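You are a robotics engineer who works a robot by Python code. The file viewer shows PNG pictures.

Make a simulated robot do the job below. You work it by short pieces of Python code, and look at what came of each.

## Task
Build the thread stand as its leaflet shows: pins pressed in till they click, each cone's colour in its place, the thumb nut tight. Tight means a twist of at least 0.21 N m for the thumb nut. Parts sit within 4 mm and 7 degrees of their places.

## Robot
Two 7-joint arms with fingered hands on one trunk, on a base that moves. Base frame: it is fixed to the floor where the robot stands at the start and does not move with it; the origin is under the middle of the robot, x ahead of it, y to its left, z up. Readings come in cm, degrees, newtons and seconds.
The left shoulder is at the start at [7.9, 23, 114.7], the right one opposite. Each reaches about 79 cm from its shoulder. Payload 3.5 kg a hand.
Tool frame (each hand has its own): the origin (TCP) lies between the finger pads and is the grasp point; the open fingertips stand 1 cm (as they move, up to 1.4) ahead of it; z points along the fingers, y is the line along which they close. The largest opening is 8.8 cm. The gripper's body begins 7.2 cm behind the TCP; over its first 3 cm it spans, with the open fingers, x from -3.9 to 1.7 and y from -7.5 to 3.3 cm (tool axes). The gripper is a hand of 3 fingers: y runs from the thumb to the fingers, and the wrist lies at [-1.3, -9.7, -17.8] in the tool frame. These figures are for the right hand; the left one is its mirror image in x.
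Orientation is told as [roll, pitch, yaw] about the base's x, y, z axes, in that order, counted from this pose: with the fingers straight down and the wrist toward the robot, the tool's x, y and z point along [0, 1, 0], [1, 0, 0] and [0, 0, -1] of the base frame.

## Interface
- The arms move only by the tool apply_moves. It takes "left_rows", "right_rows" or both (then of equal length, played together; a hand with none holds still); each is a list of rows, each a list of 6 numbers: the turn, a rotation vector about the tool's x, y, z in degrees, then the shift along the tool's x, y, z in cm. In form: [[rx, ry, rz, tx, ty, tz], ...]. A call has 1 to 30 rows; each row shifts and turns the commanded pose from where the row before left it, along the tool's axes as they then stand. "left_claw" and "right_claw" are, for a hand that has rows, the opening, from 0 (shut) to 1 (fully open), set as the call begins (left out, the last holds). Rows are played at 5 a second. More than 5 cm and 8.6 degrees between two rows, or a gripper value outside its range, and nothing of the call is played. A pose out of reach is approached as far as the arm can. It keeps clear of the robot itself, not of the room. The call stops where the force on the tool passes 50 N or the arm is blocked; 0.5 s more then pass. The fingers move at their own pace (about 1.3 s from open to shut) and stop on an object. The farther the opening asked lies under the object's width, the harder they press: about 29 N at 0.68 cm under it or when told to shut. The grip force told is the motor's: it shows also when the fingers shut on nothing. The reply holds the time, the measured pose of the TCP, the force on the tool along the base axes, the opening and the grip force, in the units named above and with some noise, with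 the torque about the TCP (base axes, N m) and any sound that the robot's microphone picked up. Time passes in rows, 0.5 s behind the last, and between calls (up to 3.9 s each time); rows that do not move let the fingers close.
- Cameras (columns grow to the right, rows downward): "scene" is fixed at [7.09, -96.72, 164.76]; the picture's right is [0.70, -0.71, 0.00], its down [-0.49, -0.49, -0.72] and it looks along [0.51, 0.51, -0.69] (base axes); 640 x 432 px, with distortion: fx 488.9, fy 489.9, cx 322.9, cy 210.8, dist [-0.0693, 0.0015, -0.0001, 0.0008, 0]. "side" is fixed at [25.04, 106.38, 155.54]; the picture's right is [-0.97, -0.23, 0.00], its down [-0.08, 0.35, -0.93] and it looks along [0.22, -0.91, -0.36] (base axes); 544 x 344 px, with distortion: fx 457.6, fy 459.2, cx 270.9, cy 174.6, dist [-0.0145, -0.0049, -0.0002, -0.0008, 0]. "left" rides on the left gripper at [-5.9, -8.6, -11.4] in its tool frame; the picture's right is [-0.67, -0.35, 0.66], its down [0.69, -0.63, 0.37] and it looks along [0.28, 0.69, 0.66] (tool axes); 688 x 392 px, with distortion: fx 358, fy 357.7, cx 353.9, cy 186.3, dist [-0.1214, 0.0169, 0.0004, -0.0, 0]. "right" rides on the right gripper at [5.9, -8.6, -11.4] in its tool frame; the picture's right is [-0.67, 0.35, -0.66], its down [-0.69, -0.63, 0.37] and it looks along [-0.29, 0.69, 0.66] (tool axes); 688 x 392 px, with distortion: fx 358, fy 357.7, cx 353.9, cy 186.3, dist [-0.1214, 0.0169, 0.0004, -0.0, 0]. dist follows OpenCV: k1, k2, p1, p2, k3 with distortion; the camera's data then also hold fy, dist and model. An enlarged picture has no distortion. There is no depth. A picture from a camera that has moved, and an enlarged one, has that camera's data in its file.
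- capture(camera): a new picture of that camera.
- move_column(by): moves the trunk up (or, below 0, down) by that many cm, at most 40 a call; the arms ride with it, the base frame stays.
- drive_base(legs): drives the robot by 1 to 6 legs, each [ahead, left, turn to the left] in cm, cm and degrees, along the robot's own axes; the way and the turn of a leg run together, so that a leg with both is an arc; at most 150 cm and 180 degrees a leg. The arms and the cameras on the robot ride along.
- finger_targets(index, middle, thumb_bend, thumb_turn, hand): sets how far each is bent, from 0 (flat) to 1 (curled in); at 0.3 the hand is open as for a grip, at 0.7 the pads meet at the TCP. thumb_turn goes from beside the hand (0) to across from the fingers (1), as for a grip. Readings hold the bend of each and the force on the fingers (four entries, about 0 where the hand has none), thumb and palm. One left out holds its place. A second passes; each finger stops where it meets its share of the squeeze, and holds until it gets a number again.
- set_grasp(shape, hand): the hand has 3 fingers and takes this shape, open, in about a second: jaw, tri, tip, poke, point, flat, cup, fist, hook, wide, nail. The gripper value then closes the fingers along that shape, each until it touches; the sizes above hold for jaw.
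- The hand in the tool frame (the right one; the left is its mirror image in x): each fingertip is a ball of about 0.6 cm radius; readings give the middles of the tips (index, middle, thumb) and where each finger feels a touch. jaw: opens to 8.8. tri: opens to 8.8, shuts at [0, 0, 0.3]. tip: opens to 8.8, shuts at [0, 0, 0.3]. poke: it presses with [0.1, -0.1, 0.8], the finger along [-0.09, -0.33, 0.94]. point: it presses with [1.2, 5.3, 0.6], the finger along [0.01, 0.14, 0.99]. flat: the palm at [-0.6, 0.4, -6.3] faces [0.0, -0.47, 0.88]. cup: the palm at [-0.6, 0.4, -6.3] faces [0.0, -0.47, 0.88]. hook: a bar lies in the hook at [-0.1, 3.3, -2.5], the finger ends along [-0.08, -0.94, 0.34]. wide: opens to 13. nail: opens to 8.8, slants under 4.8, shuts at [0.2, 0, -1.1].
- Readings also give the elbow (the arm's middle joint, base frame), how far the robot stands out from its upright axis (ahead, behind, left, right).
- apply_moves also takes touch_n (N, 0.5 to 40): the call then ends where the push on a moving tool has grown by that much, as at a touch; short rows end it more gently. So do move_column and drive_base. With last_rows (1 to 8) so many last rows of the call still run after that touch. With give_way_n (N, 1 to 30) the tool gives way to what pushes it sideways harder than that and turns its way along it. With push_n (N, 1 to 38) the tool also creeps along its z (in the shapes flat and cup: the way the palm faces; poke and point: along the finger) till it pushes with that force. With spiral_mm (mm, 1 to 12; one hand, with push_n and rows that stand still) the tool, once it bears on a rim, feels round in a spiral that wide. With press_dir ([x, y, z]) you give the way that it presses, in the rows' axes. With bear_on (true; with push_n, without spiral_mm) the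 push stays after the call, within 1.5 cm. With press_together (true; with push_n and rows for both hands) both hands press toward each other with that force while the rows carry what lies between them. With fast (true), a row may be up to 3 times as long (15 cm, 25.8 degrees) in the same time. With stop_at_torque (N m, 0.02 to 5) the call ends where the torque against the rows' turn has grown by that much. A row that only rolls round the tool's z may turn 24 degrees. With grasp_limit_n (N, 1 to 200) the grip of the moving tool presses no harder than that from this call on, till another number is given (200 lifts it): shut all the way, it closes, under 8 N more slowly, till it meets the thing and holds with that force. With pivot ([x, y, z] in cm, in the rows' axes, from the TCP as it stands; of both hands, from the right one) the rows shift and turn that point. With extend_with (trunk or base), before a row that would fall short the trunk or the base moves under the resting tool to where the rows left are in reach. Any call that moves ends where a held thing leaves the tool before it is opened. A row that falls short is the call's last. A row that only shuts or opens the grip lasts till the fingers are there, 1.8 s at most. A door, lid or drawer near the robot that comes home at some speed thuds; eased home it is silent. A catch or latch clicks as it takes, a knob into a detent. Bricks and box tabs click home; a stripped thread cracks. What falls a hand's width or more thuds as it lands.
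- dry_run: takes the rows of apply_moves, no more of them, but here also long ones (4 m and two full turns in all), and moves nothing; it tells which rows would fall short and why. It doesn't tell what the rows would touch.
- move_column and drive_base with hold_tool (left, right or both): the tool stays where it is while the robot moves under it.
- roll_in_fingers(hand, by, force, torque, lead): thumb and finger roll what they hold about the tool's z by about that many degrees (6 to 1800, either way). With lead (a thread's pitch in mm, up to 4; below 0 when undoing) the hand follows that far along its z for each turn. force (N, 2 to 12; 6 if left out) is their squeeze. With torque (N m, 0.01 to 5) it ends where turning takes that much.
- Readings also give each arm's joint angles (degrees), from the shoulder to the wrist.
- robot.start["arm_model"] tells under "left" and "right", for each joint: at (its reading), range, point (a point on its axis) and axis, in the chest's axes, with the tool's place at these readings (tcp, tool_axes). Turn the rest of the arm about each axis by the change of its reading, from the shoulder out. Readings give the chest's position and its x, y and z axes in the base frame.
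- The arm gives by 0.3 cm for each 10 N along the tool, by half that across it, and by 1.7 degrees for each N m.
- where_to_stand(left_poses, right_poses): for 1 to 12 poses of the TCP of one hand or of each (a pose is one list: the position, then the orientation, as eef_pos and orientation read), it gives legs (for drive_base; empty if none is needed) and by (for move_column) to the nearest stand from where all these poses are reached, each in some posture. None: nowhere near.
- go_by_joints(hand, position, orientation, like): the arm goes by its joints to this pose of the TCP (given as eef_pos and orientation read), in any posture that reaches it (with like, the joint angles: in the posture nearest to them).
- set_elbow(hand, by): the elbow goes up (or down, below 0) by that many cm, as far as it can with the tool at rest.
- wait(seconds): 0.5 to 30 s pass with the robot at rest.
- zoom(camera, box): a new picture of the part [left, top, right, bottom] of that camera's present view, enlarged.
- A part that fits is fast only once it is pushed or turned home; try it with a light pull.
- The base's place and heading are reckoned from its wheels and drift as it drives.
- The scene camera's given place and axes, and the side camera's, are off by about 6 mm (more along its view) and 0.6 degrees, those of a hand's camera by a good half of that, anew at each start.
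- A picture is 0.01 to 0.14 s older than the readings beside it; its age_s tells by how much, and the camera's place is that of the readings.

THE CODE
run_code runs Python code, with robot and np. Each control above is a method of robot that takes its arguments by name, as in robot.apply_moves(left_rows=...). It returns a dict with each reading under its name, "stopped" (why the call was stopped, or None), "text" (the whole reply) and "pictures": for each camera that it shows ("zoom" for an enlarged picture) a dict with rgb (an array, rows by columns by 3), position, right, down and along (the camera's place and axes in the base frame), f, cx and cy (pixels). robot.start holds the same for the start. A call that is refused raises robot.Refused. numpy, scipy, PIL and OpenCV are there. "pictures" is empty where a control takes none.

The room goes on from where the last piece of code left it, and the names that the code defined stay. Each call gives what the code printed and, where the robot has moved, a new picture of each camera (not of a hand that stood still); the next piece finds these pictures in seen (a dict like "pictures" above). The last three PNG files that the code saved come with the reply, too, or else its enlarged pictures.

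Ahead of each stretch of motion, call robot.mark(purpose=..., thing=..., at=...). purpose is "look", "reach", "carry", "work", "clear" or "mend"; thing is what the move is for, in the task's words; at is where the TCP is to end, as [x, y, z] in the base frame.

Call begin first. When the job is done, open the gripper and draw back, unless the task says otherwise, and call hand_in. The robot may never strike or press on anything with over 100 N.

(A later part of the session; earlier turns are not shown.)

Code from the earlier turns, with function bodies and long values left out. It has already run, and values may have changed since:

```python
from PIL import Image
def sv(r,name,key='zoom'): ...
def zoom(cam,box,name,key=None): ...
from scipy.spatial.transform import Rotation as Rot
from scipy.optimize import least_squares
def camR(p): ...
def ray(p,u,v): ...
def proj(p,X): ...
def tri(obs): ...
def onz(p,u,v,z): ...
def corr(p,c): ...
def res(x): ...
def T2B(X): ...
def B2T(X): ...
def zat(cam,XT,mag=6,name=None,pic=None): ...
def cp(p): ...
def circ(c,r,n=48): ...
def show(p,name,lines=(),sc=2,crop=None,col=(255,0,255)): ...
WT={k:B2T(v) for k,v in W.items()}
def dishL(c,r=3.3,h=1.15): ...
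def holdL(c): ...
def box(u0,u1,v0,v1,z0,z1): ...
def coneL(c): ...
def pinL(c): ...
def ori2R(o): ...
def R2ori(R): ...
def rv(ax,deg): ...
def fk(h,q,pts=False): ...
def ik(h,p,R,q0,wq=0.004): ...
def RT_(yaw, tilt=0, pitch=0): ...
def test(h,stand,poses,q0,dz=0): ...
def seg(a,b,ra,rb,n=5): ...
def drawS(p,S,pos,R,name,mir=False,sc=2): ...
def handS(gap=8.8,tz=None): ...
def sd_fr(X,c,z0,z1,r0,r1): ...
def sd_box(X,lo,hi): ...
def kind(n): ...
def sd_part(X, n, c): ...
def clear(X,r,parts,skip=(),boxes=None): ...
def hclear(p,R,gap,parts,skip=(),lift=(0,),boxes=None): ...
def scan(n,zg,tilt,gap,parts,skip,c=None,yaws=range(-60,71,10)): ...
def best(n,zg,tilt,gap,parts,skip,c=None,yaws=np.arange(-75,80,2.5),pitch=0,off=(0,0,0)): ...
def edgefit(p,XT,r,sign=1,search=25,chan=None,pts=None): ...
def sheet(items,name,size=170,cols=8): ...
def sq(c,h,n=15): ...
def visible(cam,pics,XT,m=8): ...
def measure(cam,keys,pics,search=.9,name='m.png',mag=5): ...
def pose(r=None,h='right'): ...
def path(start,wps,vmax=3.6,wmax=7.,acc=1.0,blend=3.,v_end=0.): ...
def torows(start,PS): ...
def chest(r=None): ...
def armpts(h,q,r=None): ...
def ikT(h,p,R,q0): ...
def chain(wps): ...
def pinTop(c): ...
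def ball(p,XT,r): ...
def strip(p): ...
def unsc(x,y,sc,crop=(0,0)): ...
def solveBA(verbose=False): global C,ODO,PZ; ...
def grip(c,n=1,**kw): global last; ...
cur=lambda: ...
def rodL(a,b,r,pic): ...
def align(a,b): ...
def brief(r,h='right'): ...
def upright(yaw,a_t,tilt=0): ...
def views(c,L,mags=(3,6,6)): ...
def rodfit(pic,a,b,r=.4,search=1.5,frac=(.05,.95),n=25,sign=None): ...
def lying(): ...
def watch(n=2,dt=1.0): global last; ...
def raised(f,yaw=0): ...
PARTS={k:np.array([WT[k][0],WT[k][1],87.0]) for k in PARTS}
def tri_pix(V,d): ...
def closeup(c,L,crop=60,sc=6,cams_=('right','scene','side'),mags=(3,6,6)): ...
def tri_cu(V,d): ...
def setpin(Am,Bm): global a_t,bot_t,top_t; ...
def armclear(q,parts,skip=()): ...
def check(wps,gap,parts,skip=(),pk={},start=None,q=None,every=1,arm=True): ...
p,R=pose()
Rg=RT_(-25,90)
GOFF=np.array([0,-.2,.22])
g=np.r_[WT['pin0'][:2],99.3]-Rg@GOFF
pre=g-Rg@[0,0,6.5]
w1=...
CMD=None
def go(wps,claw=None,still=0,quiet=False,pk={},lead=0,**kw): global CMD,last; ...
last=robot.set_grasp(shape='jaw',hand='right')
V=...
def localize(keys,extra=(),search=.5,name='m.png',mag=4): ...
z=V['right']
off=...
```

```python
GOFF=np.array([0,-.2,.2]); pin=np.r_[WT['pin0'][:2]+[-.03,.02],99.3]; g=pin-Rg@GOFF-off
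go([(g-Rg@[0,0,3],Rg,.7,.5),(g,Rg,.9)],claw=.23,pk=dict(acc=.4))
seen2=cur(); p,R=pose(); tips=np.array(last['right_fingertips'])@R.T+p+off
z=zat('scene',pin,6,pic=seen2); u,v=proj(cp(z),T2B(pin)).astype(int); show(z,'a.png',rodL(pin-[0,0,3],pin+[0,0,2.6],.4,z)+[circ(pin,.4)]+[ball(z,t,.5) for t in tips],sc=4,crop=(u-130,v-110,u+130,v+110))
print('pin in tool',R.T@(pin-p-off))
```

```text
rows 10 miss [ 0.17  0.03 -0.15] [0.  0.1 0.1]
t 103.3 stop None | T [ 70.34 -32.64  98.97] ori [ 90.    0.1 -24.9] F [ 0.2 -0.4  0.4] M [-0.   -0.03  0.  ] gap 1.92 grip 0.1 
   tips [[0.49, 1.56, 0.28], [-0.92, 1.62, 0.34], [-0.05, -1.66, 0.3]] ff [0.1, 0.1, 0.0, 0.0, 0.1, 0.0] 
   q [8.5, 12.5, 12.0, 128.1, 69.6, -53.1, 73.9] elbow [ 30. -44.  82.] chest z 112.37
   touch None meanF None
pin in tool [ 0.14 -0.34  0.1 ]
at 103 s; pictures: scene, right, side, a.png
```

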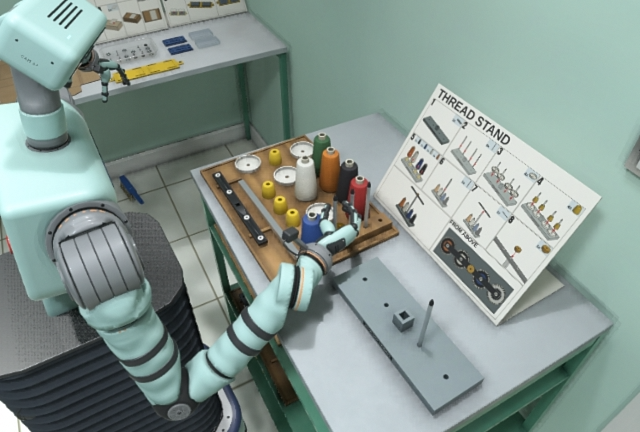

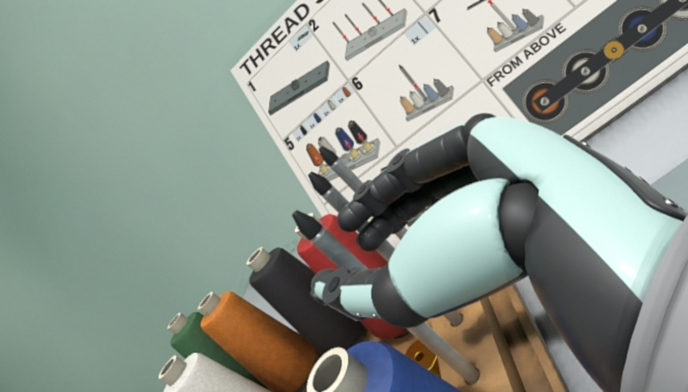

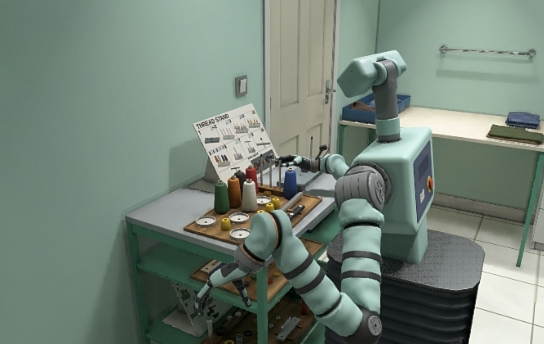

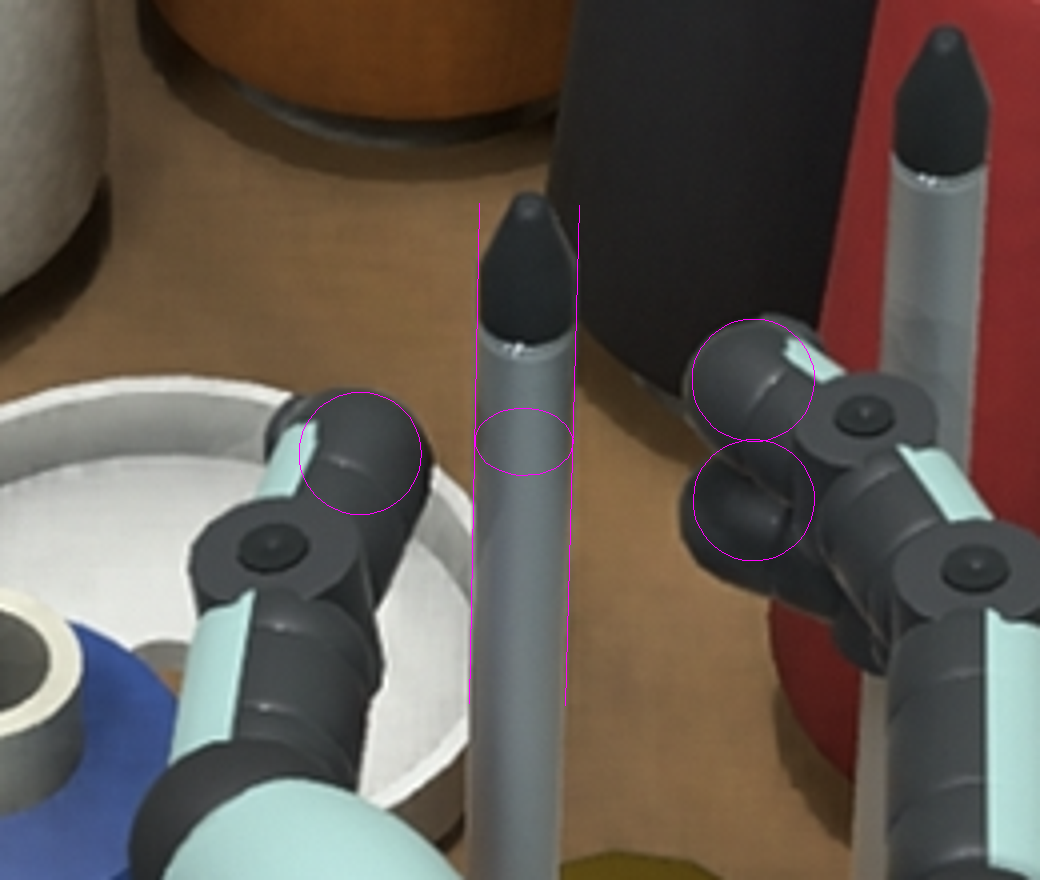

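```python
grip(0,3,grasp_limit_n=22)
watch(1,1.0)
seen2=cur(); p,R=pose(); tips=np.array(last['right_fingertips'])@R.T+p+off
z=zat('scene',pin,6,pic=seen2); u,v=proj(cp(z),T2B(pin)).astype(int); show(z,'a.png',rodL(pin-[0,0,3],pin+[0,0,2.6],.4,z)+[circ(pin,.4)]+[ball(z,t,.5) for t in tips],sc=4,crop=(u-130,v-110,u+130,v+110))
```

```text
t 104.9 stop None | T [ 70.34 -32.65  98.92] ori [ 89.9   0.1 -24.9] F [-1.4 -0.4  0.4] M [ 0.    0.03 -0.02] gap 0.16 grip 22.0 
   tips [[0.48, 0.67, 0.3], [-0.79, 0.81, 0.28], [-0.01, -0.77, 0.06]] ff [14.2, 7.9, 0.0, 0.1, 22.3, 0.0] 
   q [8.5, 12.5, 12.0, 128.1, 69.7, -53.1, 73.8] elbow [ 30. -45.  82.] chest z 112.37
   touch [[0.54, 0.53, 0.27], [-0.76, 0.43, 0.24], [-0.08, -0.25, 0.31]] meanF [0.06 0.07 0.38]
[[0.48, 0.67, 0.3], [-0.79, 0.81, 0.28], [-0.01, -0.77, 0.06]] [[0.5, 0.45, 0.35], [-0.82, 0.39, 0.31], [-0.02, -0.3, 0.37]] [14.0, 8.2, 0.0, 0.0, 22.3, 0.0] [-0.38  0.2   0.18] None
at 106 s; pictures: scene, right, side, a.png
```

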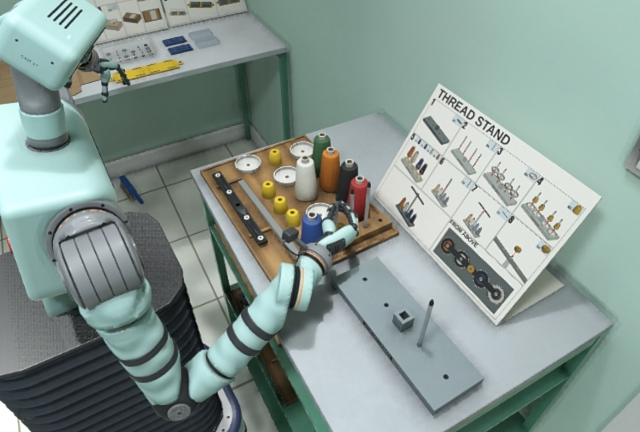

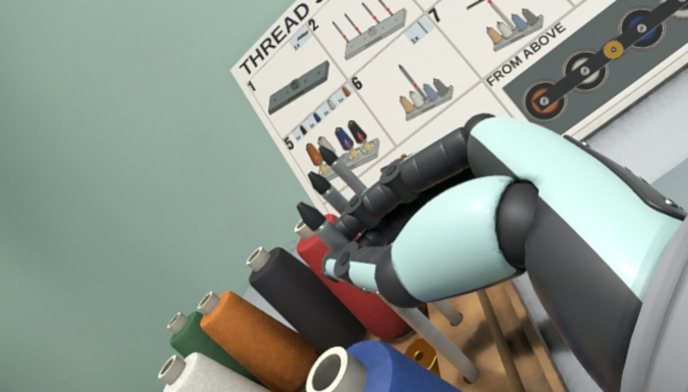

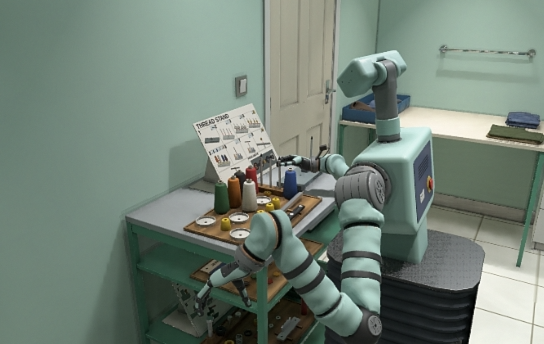

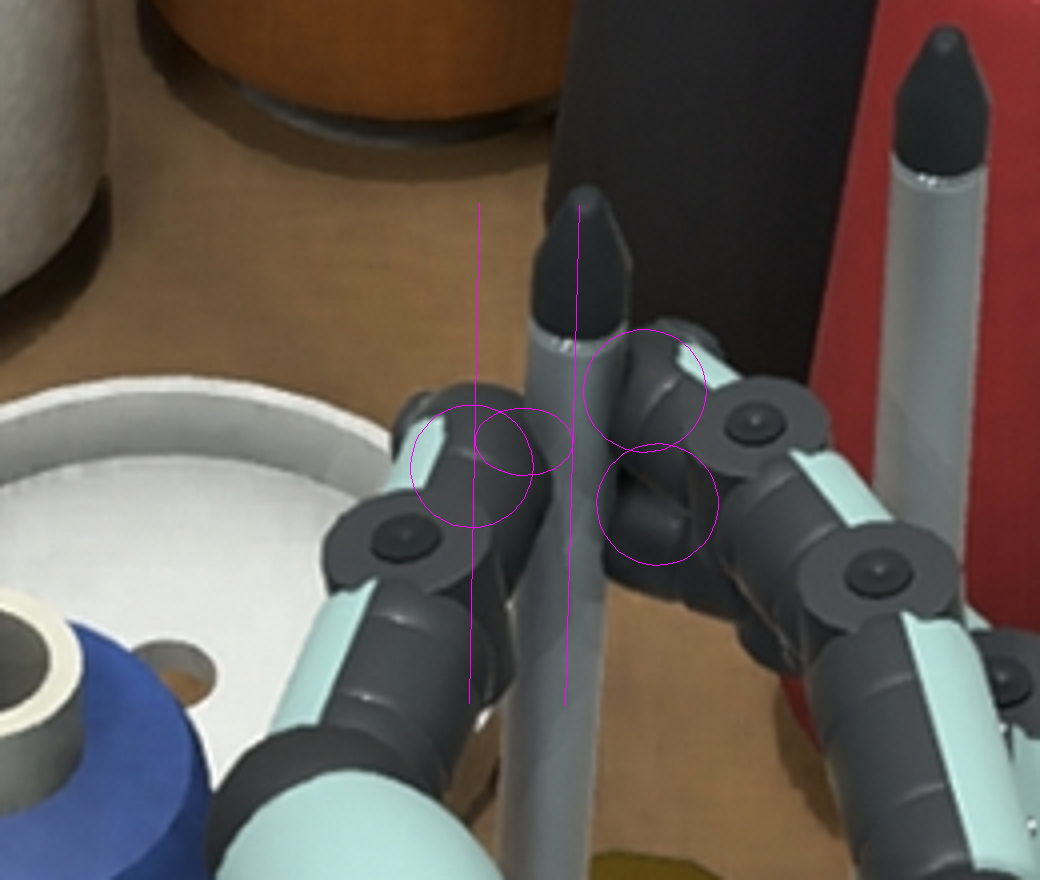

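```python
p,R=CMD; gp=np.array([0,.05,.28]); base0=np.r_[pin[:2],87.05]; bot_t=R.T@(base0-p-off); a_t=(bot_t-gp)/np.linalg.norm(bot_t-gp); top_t=bot_t-a_t*14.82; print(bot_t,a_t)
def up90(yaw): R=RT_(yaw,90); return align(R@a_t,[0,0,-1])@R
hole=WT['b3']; Rb=up90(-70); del PARTS['pin0']
w=[(p+[0,0,3.0],R,1.2,.7),(p+[-1,-4,5],up90(-28),2.,2),(np.array([65.5,-50,92.5])-up90(-48)@bot_t,up90(-48),2.6,4),(hole+[-3.5,1.5,3.0]-Rb@bot_t,Rb,2.6,2.5),(hole+[0,0,1.0]-Rb@bot_t-off,Rb,1.2)]
PS,q=check(w,.5,PARTS,pk=dict(acc=.5),start=CMD); chain([(a[0],a[1]) for a in w])
```

```text
[-12.21  -0.23   0.18] [-1.   -0.02 -0.01]
23 rows: 1.7pin1 1.7pin1 1.8pin1 2.5pin1 3.8pin1 5.5pin1 7.7pin1 10.0blue 9.8pinB2 8.5pinB2 7.1pinB2 5.3pinB2 4.1pinB2 3.1pinB2 2.7pinB2 3.0pinB2 3.9pinB2 4.5pinB2 4.8pinB2 4.9pinB2 5.1pinB2 5.3pinB2 5.4pinB2
   arm (np.float64(2.6), 'table', 0) q end [  9.  24.  45. 111.  58. -43.  81.] elbow [ 29. -51.  85.] err 0.00
every row is in reach
at 106 s; pictures: scene, side
```

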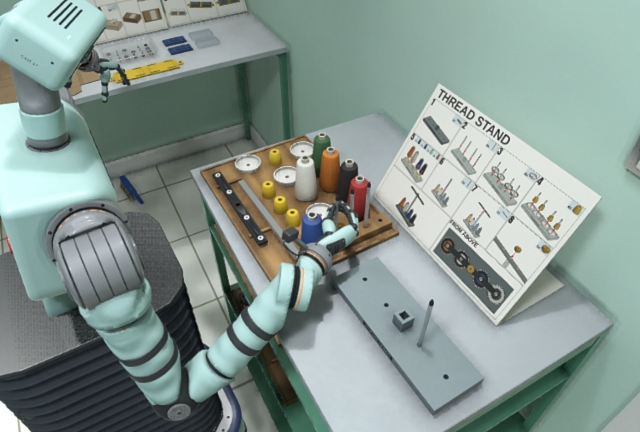

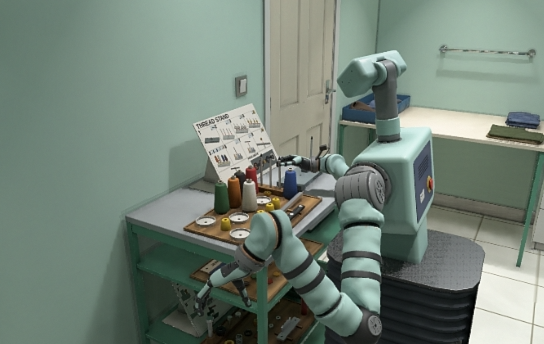

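```python
robot.mark(purpose='carry',thing='pin',at=list(T2B(hole+[0,0,-1.4]-Rb@bot_t)))
go(w,pk=dict(acc=.5),still=1)
seen2=cur(); p,R=pose(); A=p+off+R@top_t; B=p+off+R@bot_t; print(A,B)
V2=views((A+B)/2,lambda z:rodL(A,B,.4,z)+[A,circ(hole,.46)],(0,5,6))
V=closeup(hole+[0,0,.6],lambda z:rodL(A,B,.4,z)+[circ(hole,.46),B])
```

```text
rows 24 miss [ 0.19  0.04 -0.13] [0.2 0.2 0.1]
t 111.2 stop None | T [ 70.2  -68.13 101.3 ] ori [ 90.4  -1.1 -70. ] F [ 0.3 -0.3 -0.6] M [-0.06 -0.04  0.01] gap 0.16 grip 22.1 
   tips [[0.48, 0.67, 0.3], [-0.79, 0.81, 0.28], [0.17, -0.63, 0.22]] ff [13.6, 8.2, 0.0, 0.1, 21.7, 0.0] 
   q [10.4, 22.5, 46.9, 112.1, 57.9, -45.9, 80.1] elbow [ 30. -51.  85.] chest z 112.39
   touch [[0.57, 0.48, 0.31], [-0.88, 0.39, 0.4], [-0.03, -0.33, 0.3]] meanF None
[ 70.47 -67.96 104.09] [ 70.43 -67.91  89.27]
at 111 s; pictures: scene, right, side, b.png, c.png, a.png
```

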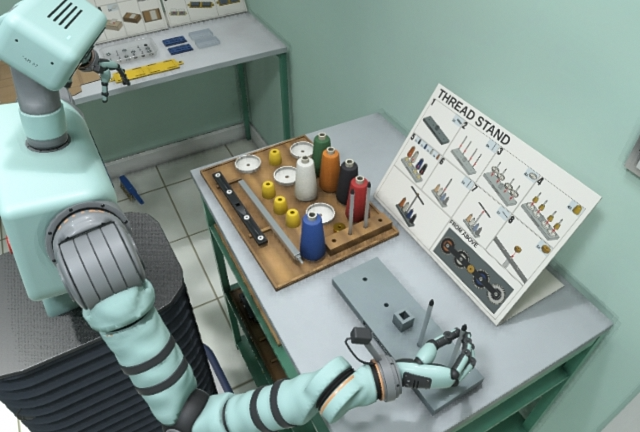

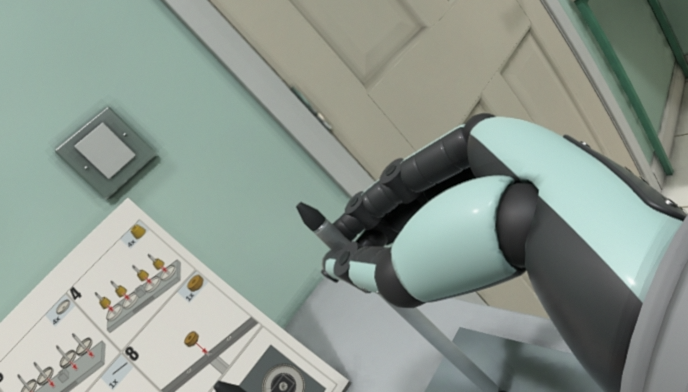

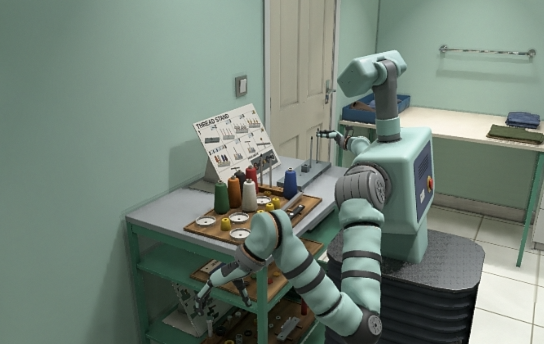

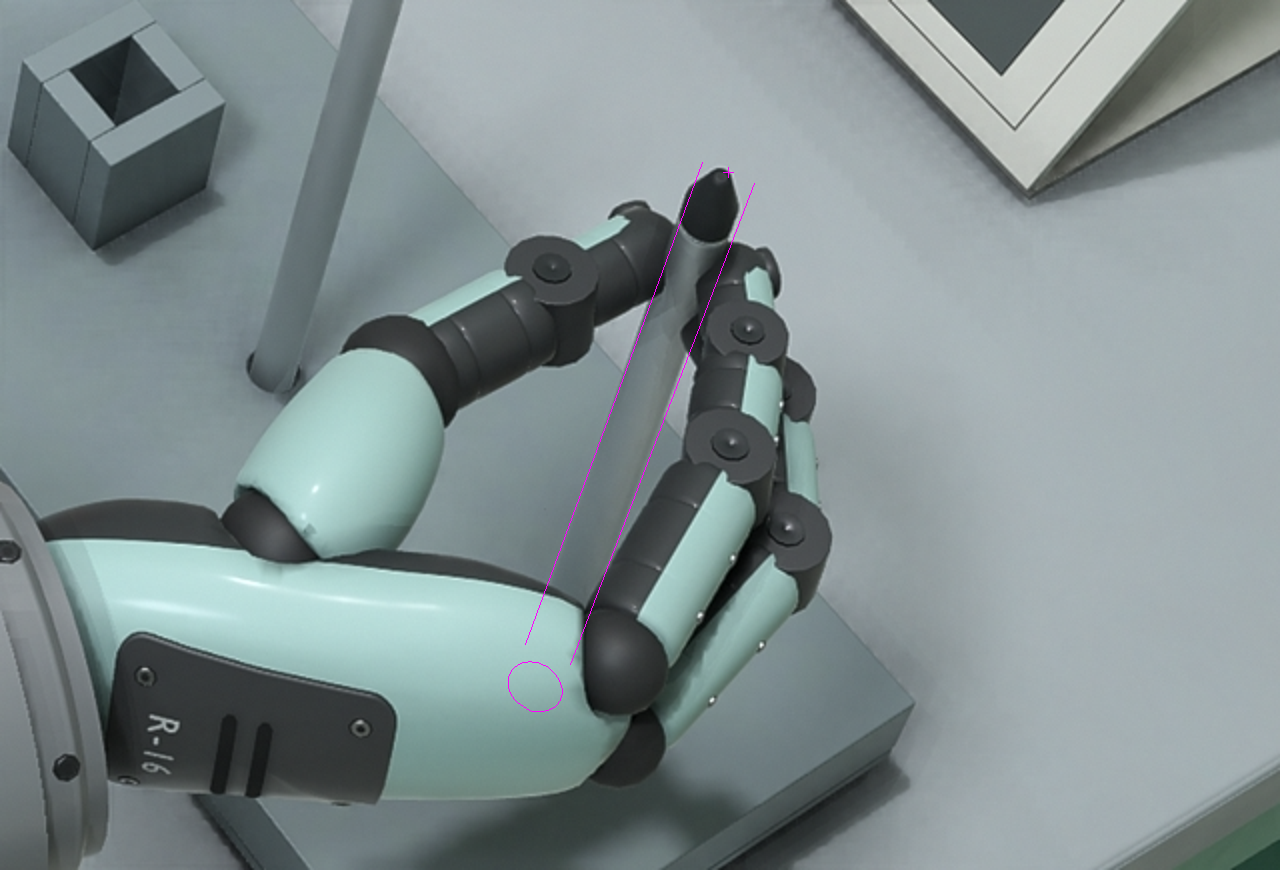

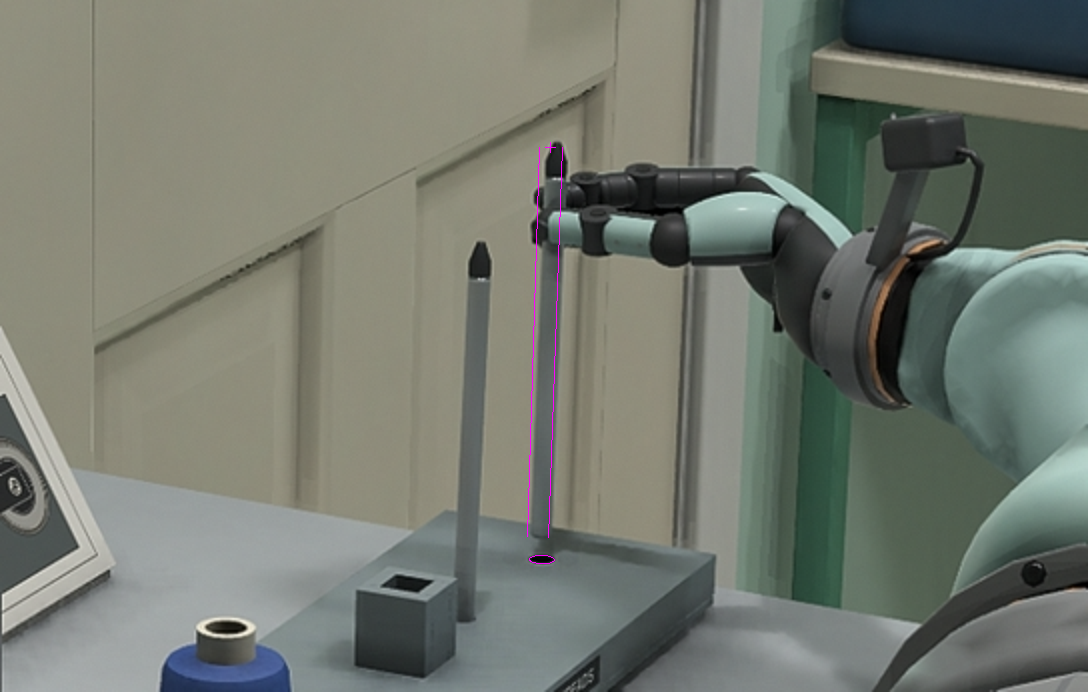

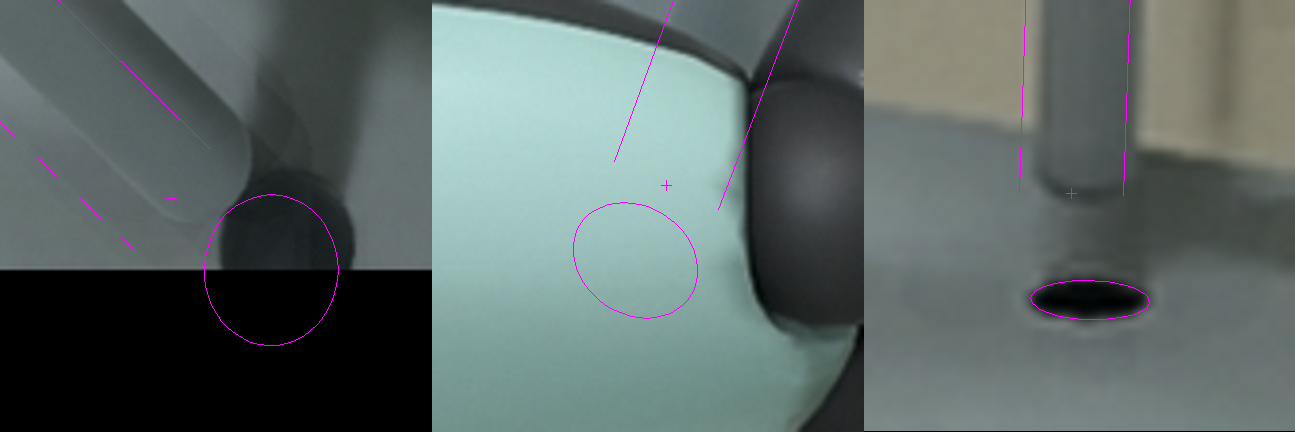

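```python
Bm=tri_cu(V,dict(right=(182,191),side=(1086,189))); Am=tri_pix(V2,dict(scene=(720,178),side=(557,144))); print(hole-Bm,np.degrees((Am-Bm)/14.8),np.linalg.norm(Am-Bm))
```

```text
tri [ 70.34 -67.97  89.31] [0.01 0.01]
  tri [ 70.24 -68.   104.22] [0.02 0.02]
[-0.07 -0.01 -0.91] [-0.38 -0.11 57.72] 14.910316635184836
at 111 s; pictures: none, as the robot has not moved
```

```python
p,R=CMD; d=(hole-Bm)*[1,1,0]; z0=pose()[0][2]; h0=Bm[2]-hole[2]
go([(p+d+[0,0,-.4],R,.35,.1),(p+d+[0,0,-h0-.45],R,.3)],touch_n=3.)
depth=z0-pose()[0][2]-h0; print('depth',depth)
if depth>.2:
    robot.mark(purpose='work',thing='pin',at=list(T2B(p+d+[0,0,-h0-1.5])))
    p,R=CMD; go([(p+[0,0,-1.7],R,.2)],touch_n=17.); print('depth',z0-pose()[0][2]-h0)
seen2=cur(); A=hole+[0,0,13.5]
V2=views(A+[0,0,-3],lambda z:rodL(A,hole,.4,z)+[A],(0,6,6))
```

```text
rows 5 miss [-0.06  0.01 -0.06] [0.1 0.1 0. ]
t 112.7 stop None | T [ 69.93 -68.16  99.97] ori [ 90.4  -1.1 -70. ] F [ 1.  -0.3 -0.1] M [0. 0. 0.] gap 0.16 grip 21.7 
   tips [[0.48, 0.67, 0.3], [-0.79, 0.81, 0.28], [0.17, -0.63, 0.22]] ff [13.5, 8.4, 0.1, 0.1, 21.9, 0.0] 
   q [9.0, 21.7, 46.3, 111.1, 58.8, -43.2, 77.3] elbow [ 29. -51.  84.] chest z 112.39
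   touch [[0.5, 0.4, 0.28], [-0.79, 0.42, 0.32], [0.04, -0.28, 0.28]] meanF None
depth 0.4161952847260437
rows 9 miss [-0.17  0.27  0.25] [-0.1 -0.3 -0.1]
t 114.8 stop None | T [ 69.8  -67.89  98.57] ori [ 90.7  -1.4 -70.1] F [ 0.5 -1.2 10.1] M [-0.08 -0.05  0.  ] gap 0.16 grip 22.1 
   tips [[0.56, 0.75, 0.29], [-0.79, 0.81, 0.28], [0.14, -0.7, 0.18]] ff [13.1, 8.7, 0.0, 0.1, 20.7, 0.0] 
   q [8.6, 20.2, 45.9, 109.7, 60.2, -40.6, 73.1] elbow [ 29. -50.  84.] chest z 112.34
   >> heard: snap
   touch [[0.61, 0.39, 0.29], [-0.74, 0.39, 0.23], [0.21, -0.4, 0.28]] meanF None
depth 1.8161952847260494
at 115 s; pictures: scene, right, side, b.png, c.png
```

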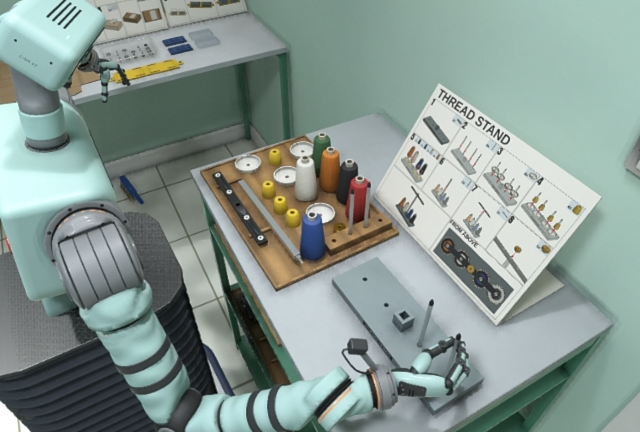

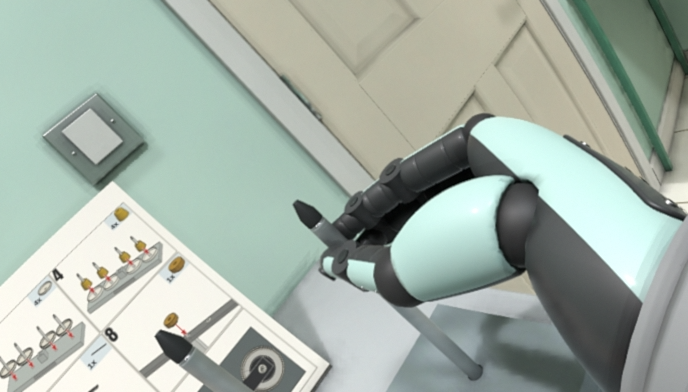

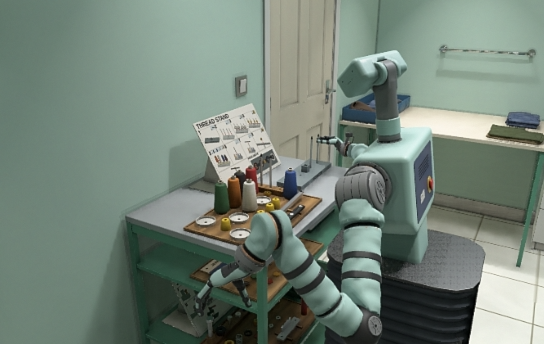

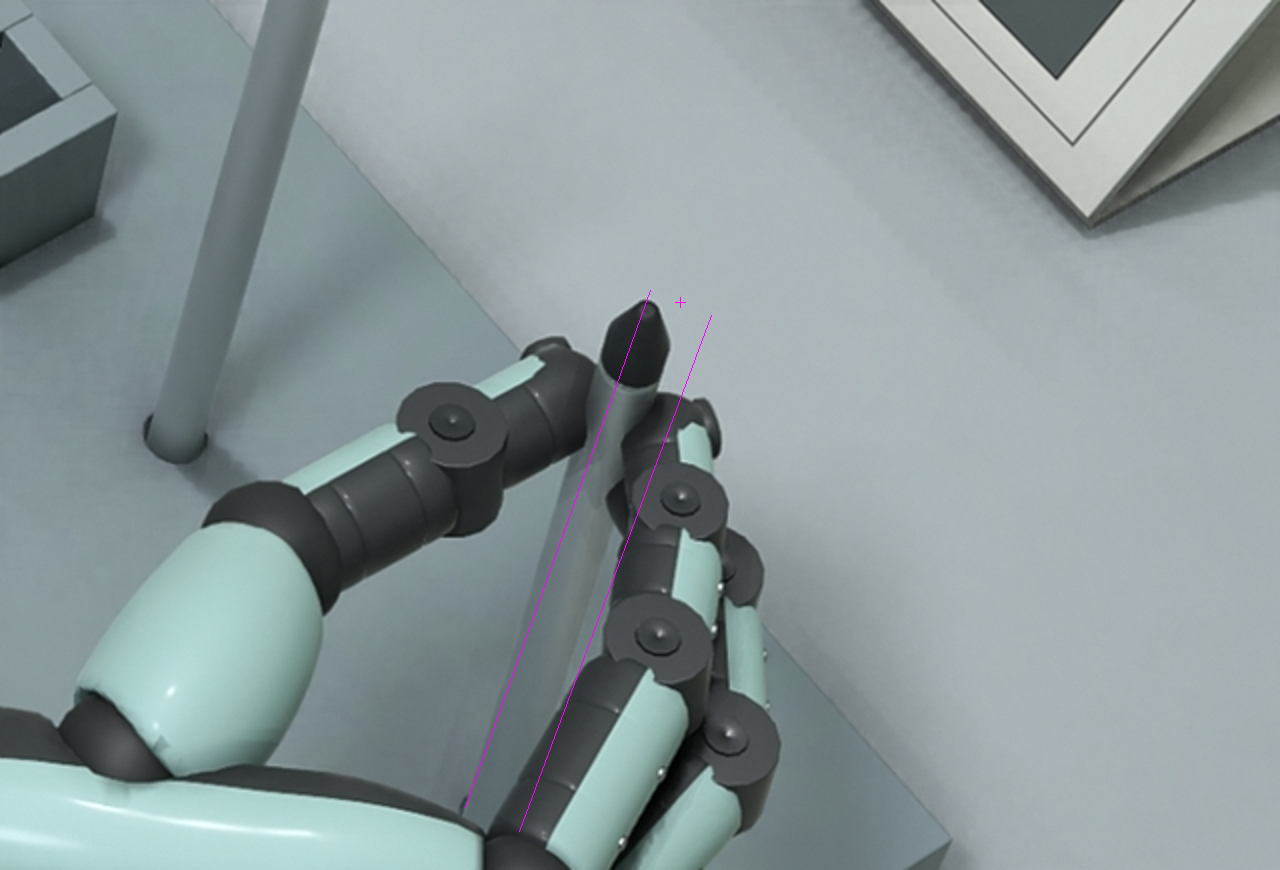

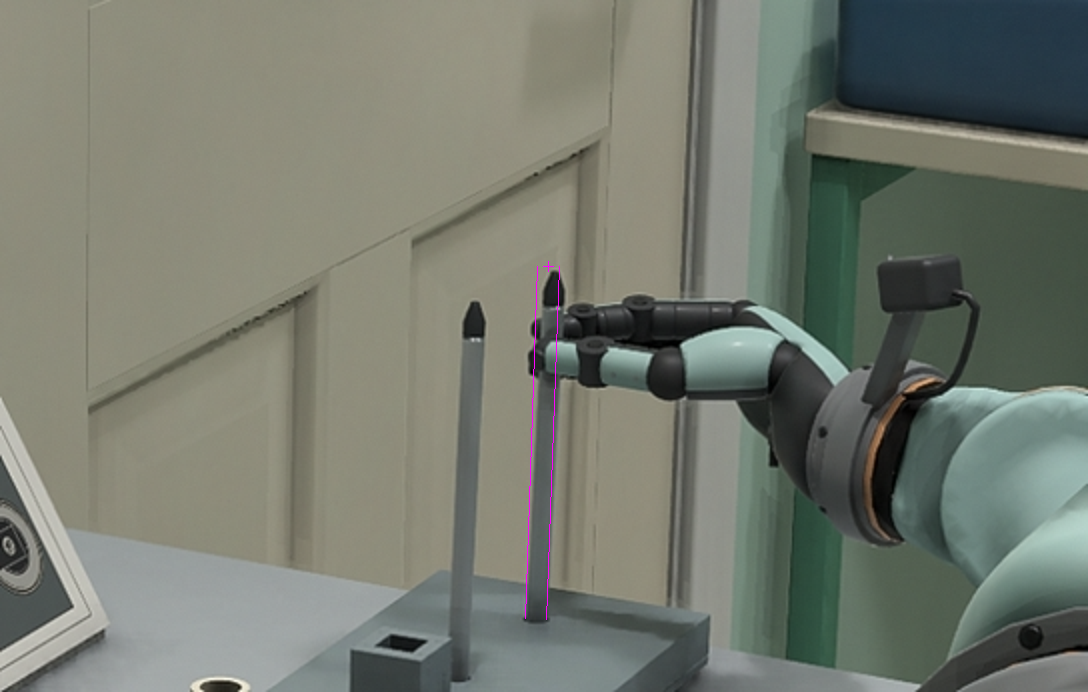

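```python
print(tri_pix(V2,dict(scene=(648,309),side=(555,271))))
p,R=CMD; go([(p+[.1,-.1,.45],R,.2)],still=2)
```

```text
tri [ 69.92 -67.8  101.81] [0.01 0.01]
[ 69.92 -67.8  101.81]
rows 5 miss [ 0.01  0.03 -0.07] [ 0.2 -0.   0. ]
t 115.9 stop None | T [ 70.04 -68.17  98.76] ori [ 90.6  -1.1 -70. ] F [-0.1 -0.1  2.9] M [ 0.02 -0.03  0.01] gap 0.14 grip 21.2 
   tips [[0.51, 0.66, 0.3], [-0.74, 0.7, 0.32], [-0.01, -0.66, 0.34]] ff [13.5, 7.2, 0.0, 0.0, 20.4, 0.0] 
   q [9.0, 20.7, 46.0, 109.5, 60.0, -41.4, 73.9] elbow [ 30. -50.  84.] chest z 112.36
   touch [[0.54, 0.41, 0.33], [-0.78, 0.38, 0.3], [0.05, -0.41, 0.26]] meanF [-0.31 -0.07  3.28]
at 116 s; pictures: scene, side
```

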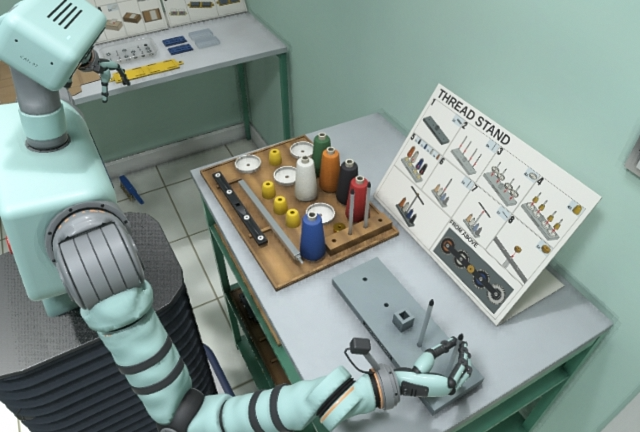

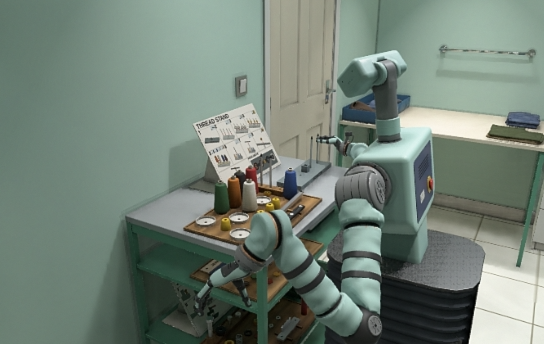

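```python
p,R=CMD; go([(p+[0,0,.5],R,.2)],still=2)
seen2=cur(); V2=views(A+[0,0,-3],lambda z:rodL(A,hole,.4,z)+[A],(0,0,6))
```

```text
rows 5 miss [ 0.02 -0.08 -0.28] [ 0.4  0.4 -0.2]
t 117.0 stop None | T [ 70.05 -68.27  99.03] ori [ 90.3  -0.7 -70.2] F [-0.5  0.6 -9. ] M [0.03 0.04 0.02] gap 0.11 grip 21.7 
   tips [[0.37, 0.7, 0.3], [-0.74, 0.7, 0.32], [-0.1, -0.68, 0.3]] ff [13.7, 7.1, 0.0, 0.1, 21.3, 0.1] 
   q [9.1, 21.0, 46.4, 110.1, 59.8, -42.4, 75.1] elbow [ 30. -50.  84.] chest z 112.34
   touch [[0.45, 0.43, 0.33], [-0.8, 0.42, 0.28], [-0.04, -0.42, 0.33]] meanF [-0.12  0.49 -8.4 ]
at 117 s; pictures: scene, side, c.png
```

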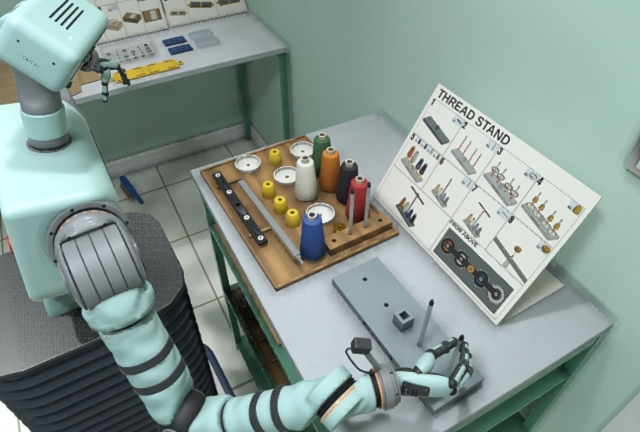

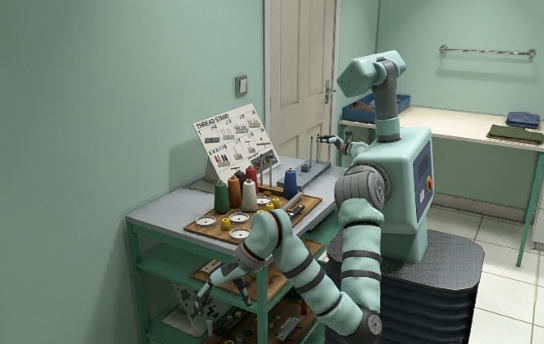

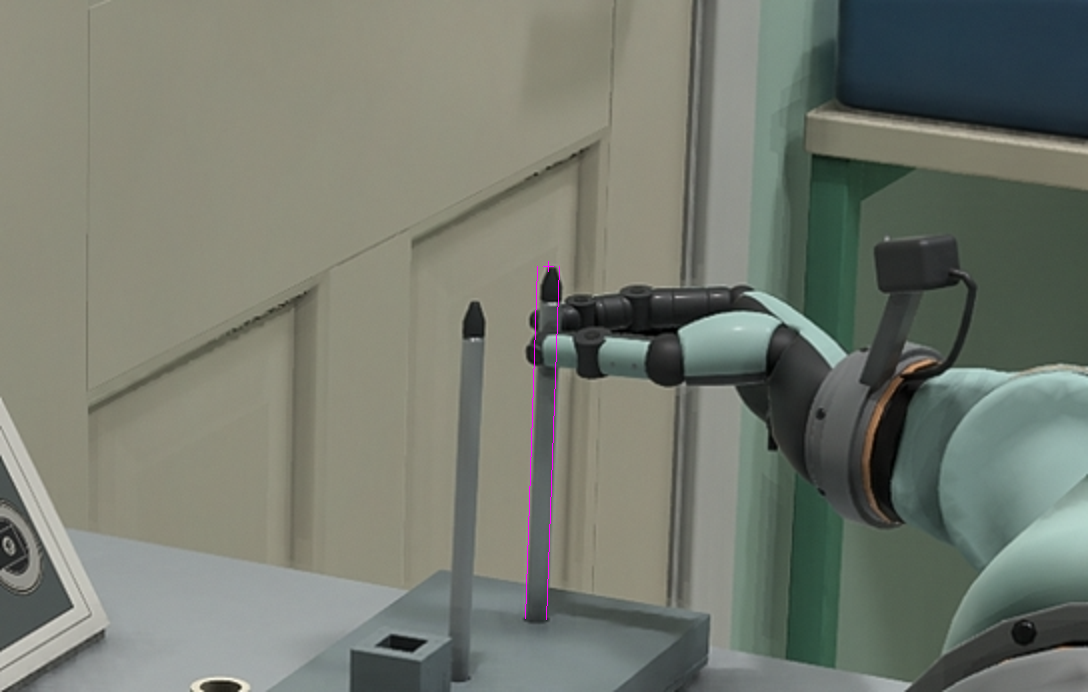

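```python
p,R=CMD; go([(p+[0,0,-.55],R,.3)],quiet=True); print(B2T(last['right_force']))
p,R=CMD; robot.mark(purpose='clear',thing='pin',at=list(T2B(p-R@[0,0,3])))
Rg=RT_(-70,90); g=p+[0,7.0,.6]+R@[0,0,.05]
w=[(p-R@[0,0,3.0]+[0,0,.3],R,1.2,1.5),(g-Rg@[0,0,3.0],Rg,1.8,1.5),(g,Rg,1.)]
PARTS['pinB3']=np.r_[WT['b3'][:2],87.0]; check(w,2.0,PARTS,start=CMD,arm=False,pk=dict(acc=.6))
grip(.23)
robot.mark(purpose='reach',thing='pin',at=list(T2B(g)))
go(w,pk=dict(acc=.6))
def pinview(pin,name='a.png'):
    global seen2
    seen2=cur(); p,R=pose(); tips=np.array(last['right_fingertips'])@R.T+p+off; ims=[]
    for cam,k in [('scene',110),('side',55)]:
        z=zat(cam,pin,6,pic=seen2); u,v=proj(cp(z),T2B(pin)).astype(int); ims.append(show(z,None,rodL(pin-[0,0,3],pin+[0,0,2.6],.4,z)+[circ(pin,.4)]+[ball(z,t,.55) for t in tips],sc=330/k,crop=(u-k,v-k,u+k,v+k)))
    S=Image.new('RGB',(1320,660)); S.paste(ims[0],(0,0)); S.paste(ims[1],(660,0)); S.save(name); print('pin in tool',R.T@(pin-p-off))
off=np.array([-.18,.12,.15]); pin=np.array([70.2,-60.97,99.5]); pinview(pin)
```

```text
rows 2 miss [ 0.05 -0.01  0.21] [-0.1 -0.2 -0.1]
[ 0.11 -0.8   2.7 ]
11 rows: 0.5pinB3 1.1pinB3 1.7pinB3 1.4pinB3 1.1pinB3 1.6pinB3 2.0pinB2 1.5pinB2 0.8pinB2 0.3pinB2 0.3pinB2
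t 118.9 stop None | T [ 70.06 -68.38  98.75] ori [ 90.4  -1.1 -70.1] F [-0.2 -0.1  0.3] M [-0.02  0.04  0.02] gap 2.0 grip 0.1 
   tips [[0.56, 1.61, 0.32], [-0.87, 1.57, 0.22], [-0.03, -1.73, 0.2]] ff [0.1, 0.1, 0.0, 0.1, 0.0, 0.0] 
   q [8.8, 20.9, 46.0, 109.3, 60.2, -41.1, 73.7] elbow [ 29. -50.  84.] chest z 112.37
   touch None meanF [-0.23 -0.03  1.73]
rows 11 miss [ 0.08  0.07 -0.07] [-0.1  0.1  0. ]
t 121.6 stop None | T [ 70.18 -61.13  99.27] ori [ 89.9  -0.1 -70. ] F [-1.  -0.8  0. ] M [0.   0.   0.03] gap 2.11 grip 0.0 
   tips [[0.56, 1.61, 0.32], [-0.87, 1.57, 0.22], [-0.03, -1.73, 0.2]] ff [0.1, 0.0, 0.1, 0.1, 0.0, 0.1] 
   q [9.2, 12.0, 40.7, 121.9, 45.4, -46.7, 85.6] elbow [ 30. -46.  82.] chest z 112.39
   touch None meanF None
pin in tool [0.08 0.03 0.2 ]
at 122 s; pictures: scene, right, side, a.png
```

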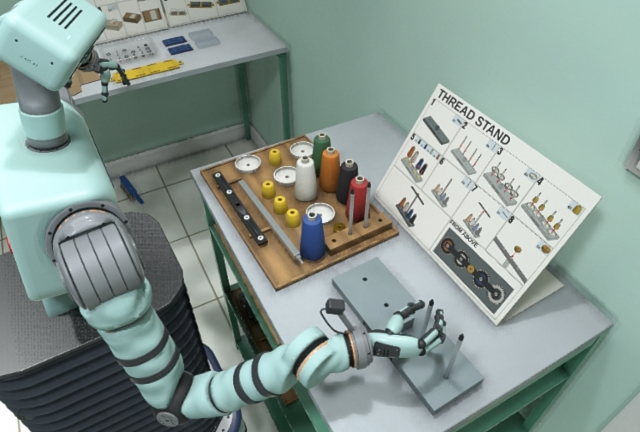

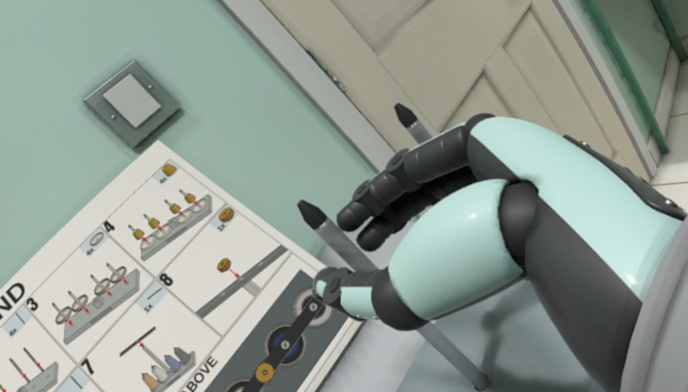

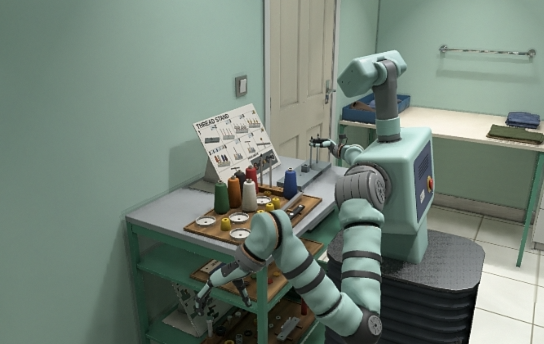

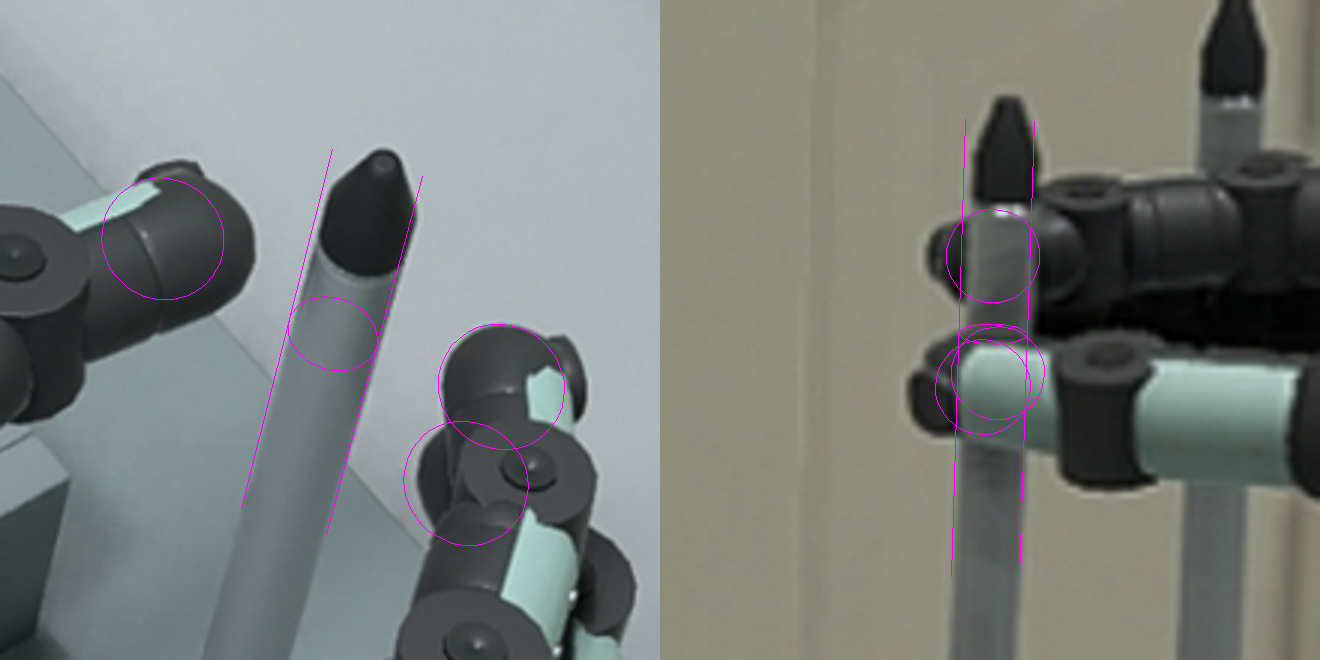

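```python
robot.mark(purpose='work',thing='pin',at=list(T2B(g-[0,0,.6])))
grip(0,1,grasp_limit_n=22)
p,R=CMD; go([(p+[0,0,-1.2],R,.2)],touch_n=17.)
```

```text
t 123.2 stop None | T [ 70.23 -61.12  99.26] ori [ 89.9   0.  -70. ] F [2.  1.1 0.3] M [0.03 0.01 0.02] gap 0.0 grip 22.2 
   tips [[0.45, 0.24, 0.36], [-0.75, 0.03, 0.18], [0.03, -0.06, 0.07]] ff [2.9, 0.0, 0.0, 0.0, 0.1, 0.0] 
   q [9.2, 12.0, 40.7, 121.9, 45.4, -46.8, 85.7] elbow [ 30. -46.  82.] chest z 112.38
   touch [[0.61, 0.51, -1.17], None, None] meanF [0.33 0.17 0.39]
rows 7 miss [-0.    0.07  0.09] [-0.1  0.   0. ]
t 125.1 stop None | T [ 70.12 -61.11  98.22] ori [ 89.9  -0.1 -70. ] F [3.7 0.3 4.2] M [0.01 0.04 0.01] gap 0.0 grip 22.6 
   tips [[0.45, 0.24, 0.36], [-0.75, 0.03, 0.18], [0.03, -0.06, 0.07]] ff [4.4, 0.0, 0.0, 0.0, 0.0, 0.0] 
   q [8.2, 11.6, 40.1, 120.7, 45.7, -44.2, 83.7] elbow [ 29. -45.  83.] chest z 112.36
   touch [[0.65, 0.63, -1.25], None, None] meanF None
at 125 s; pictures: scene, right, side
```

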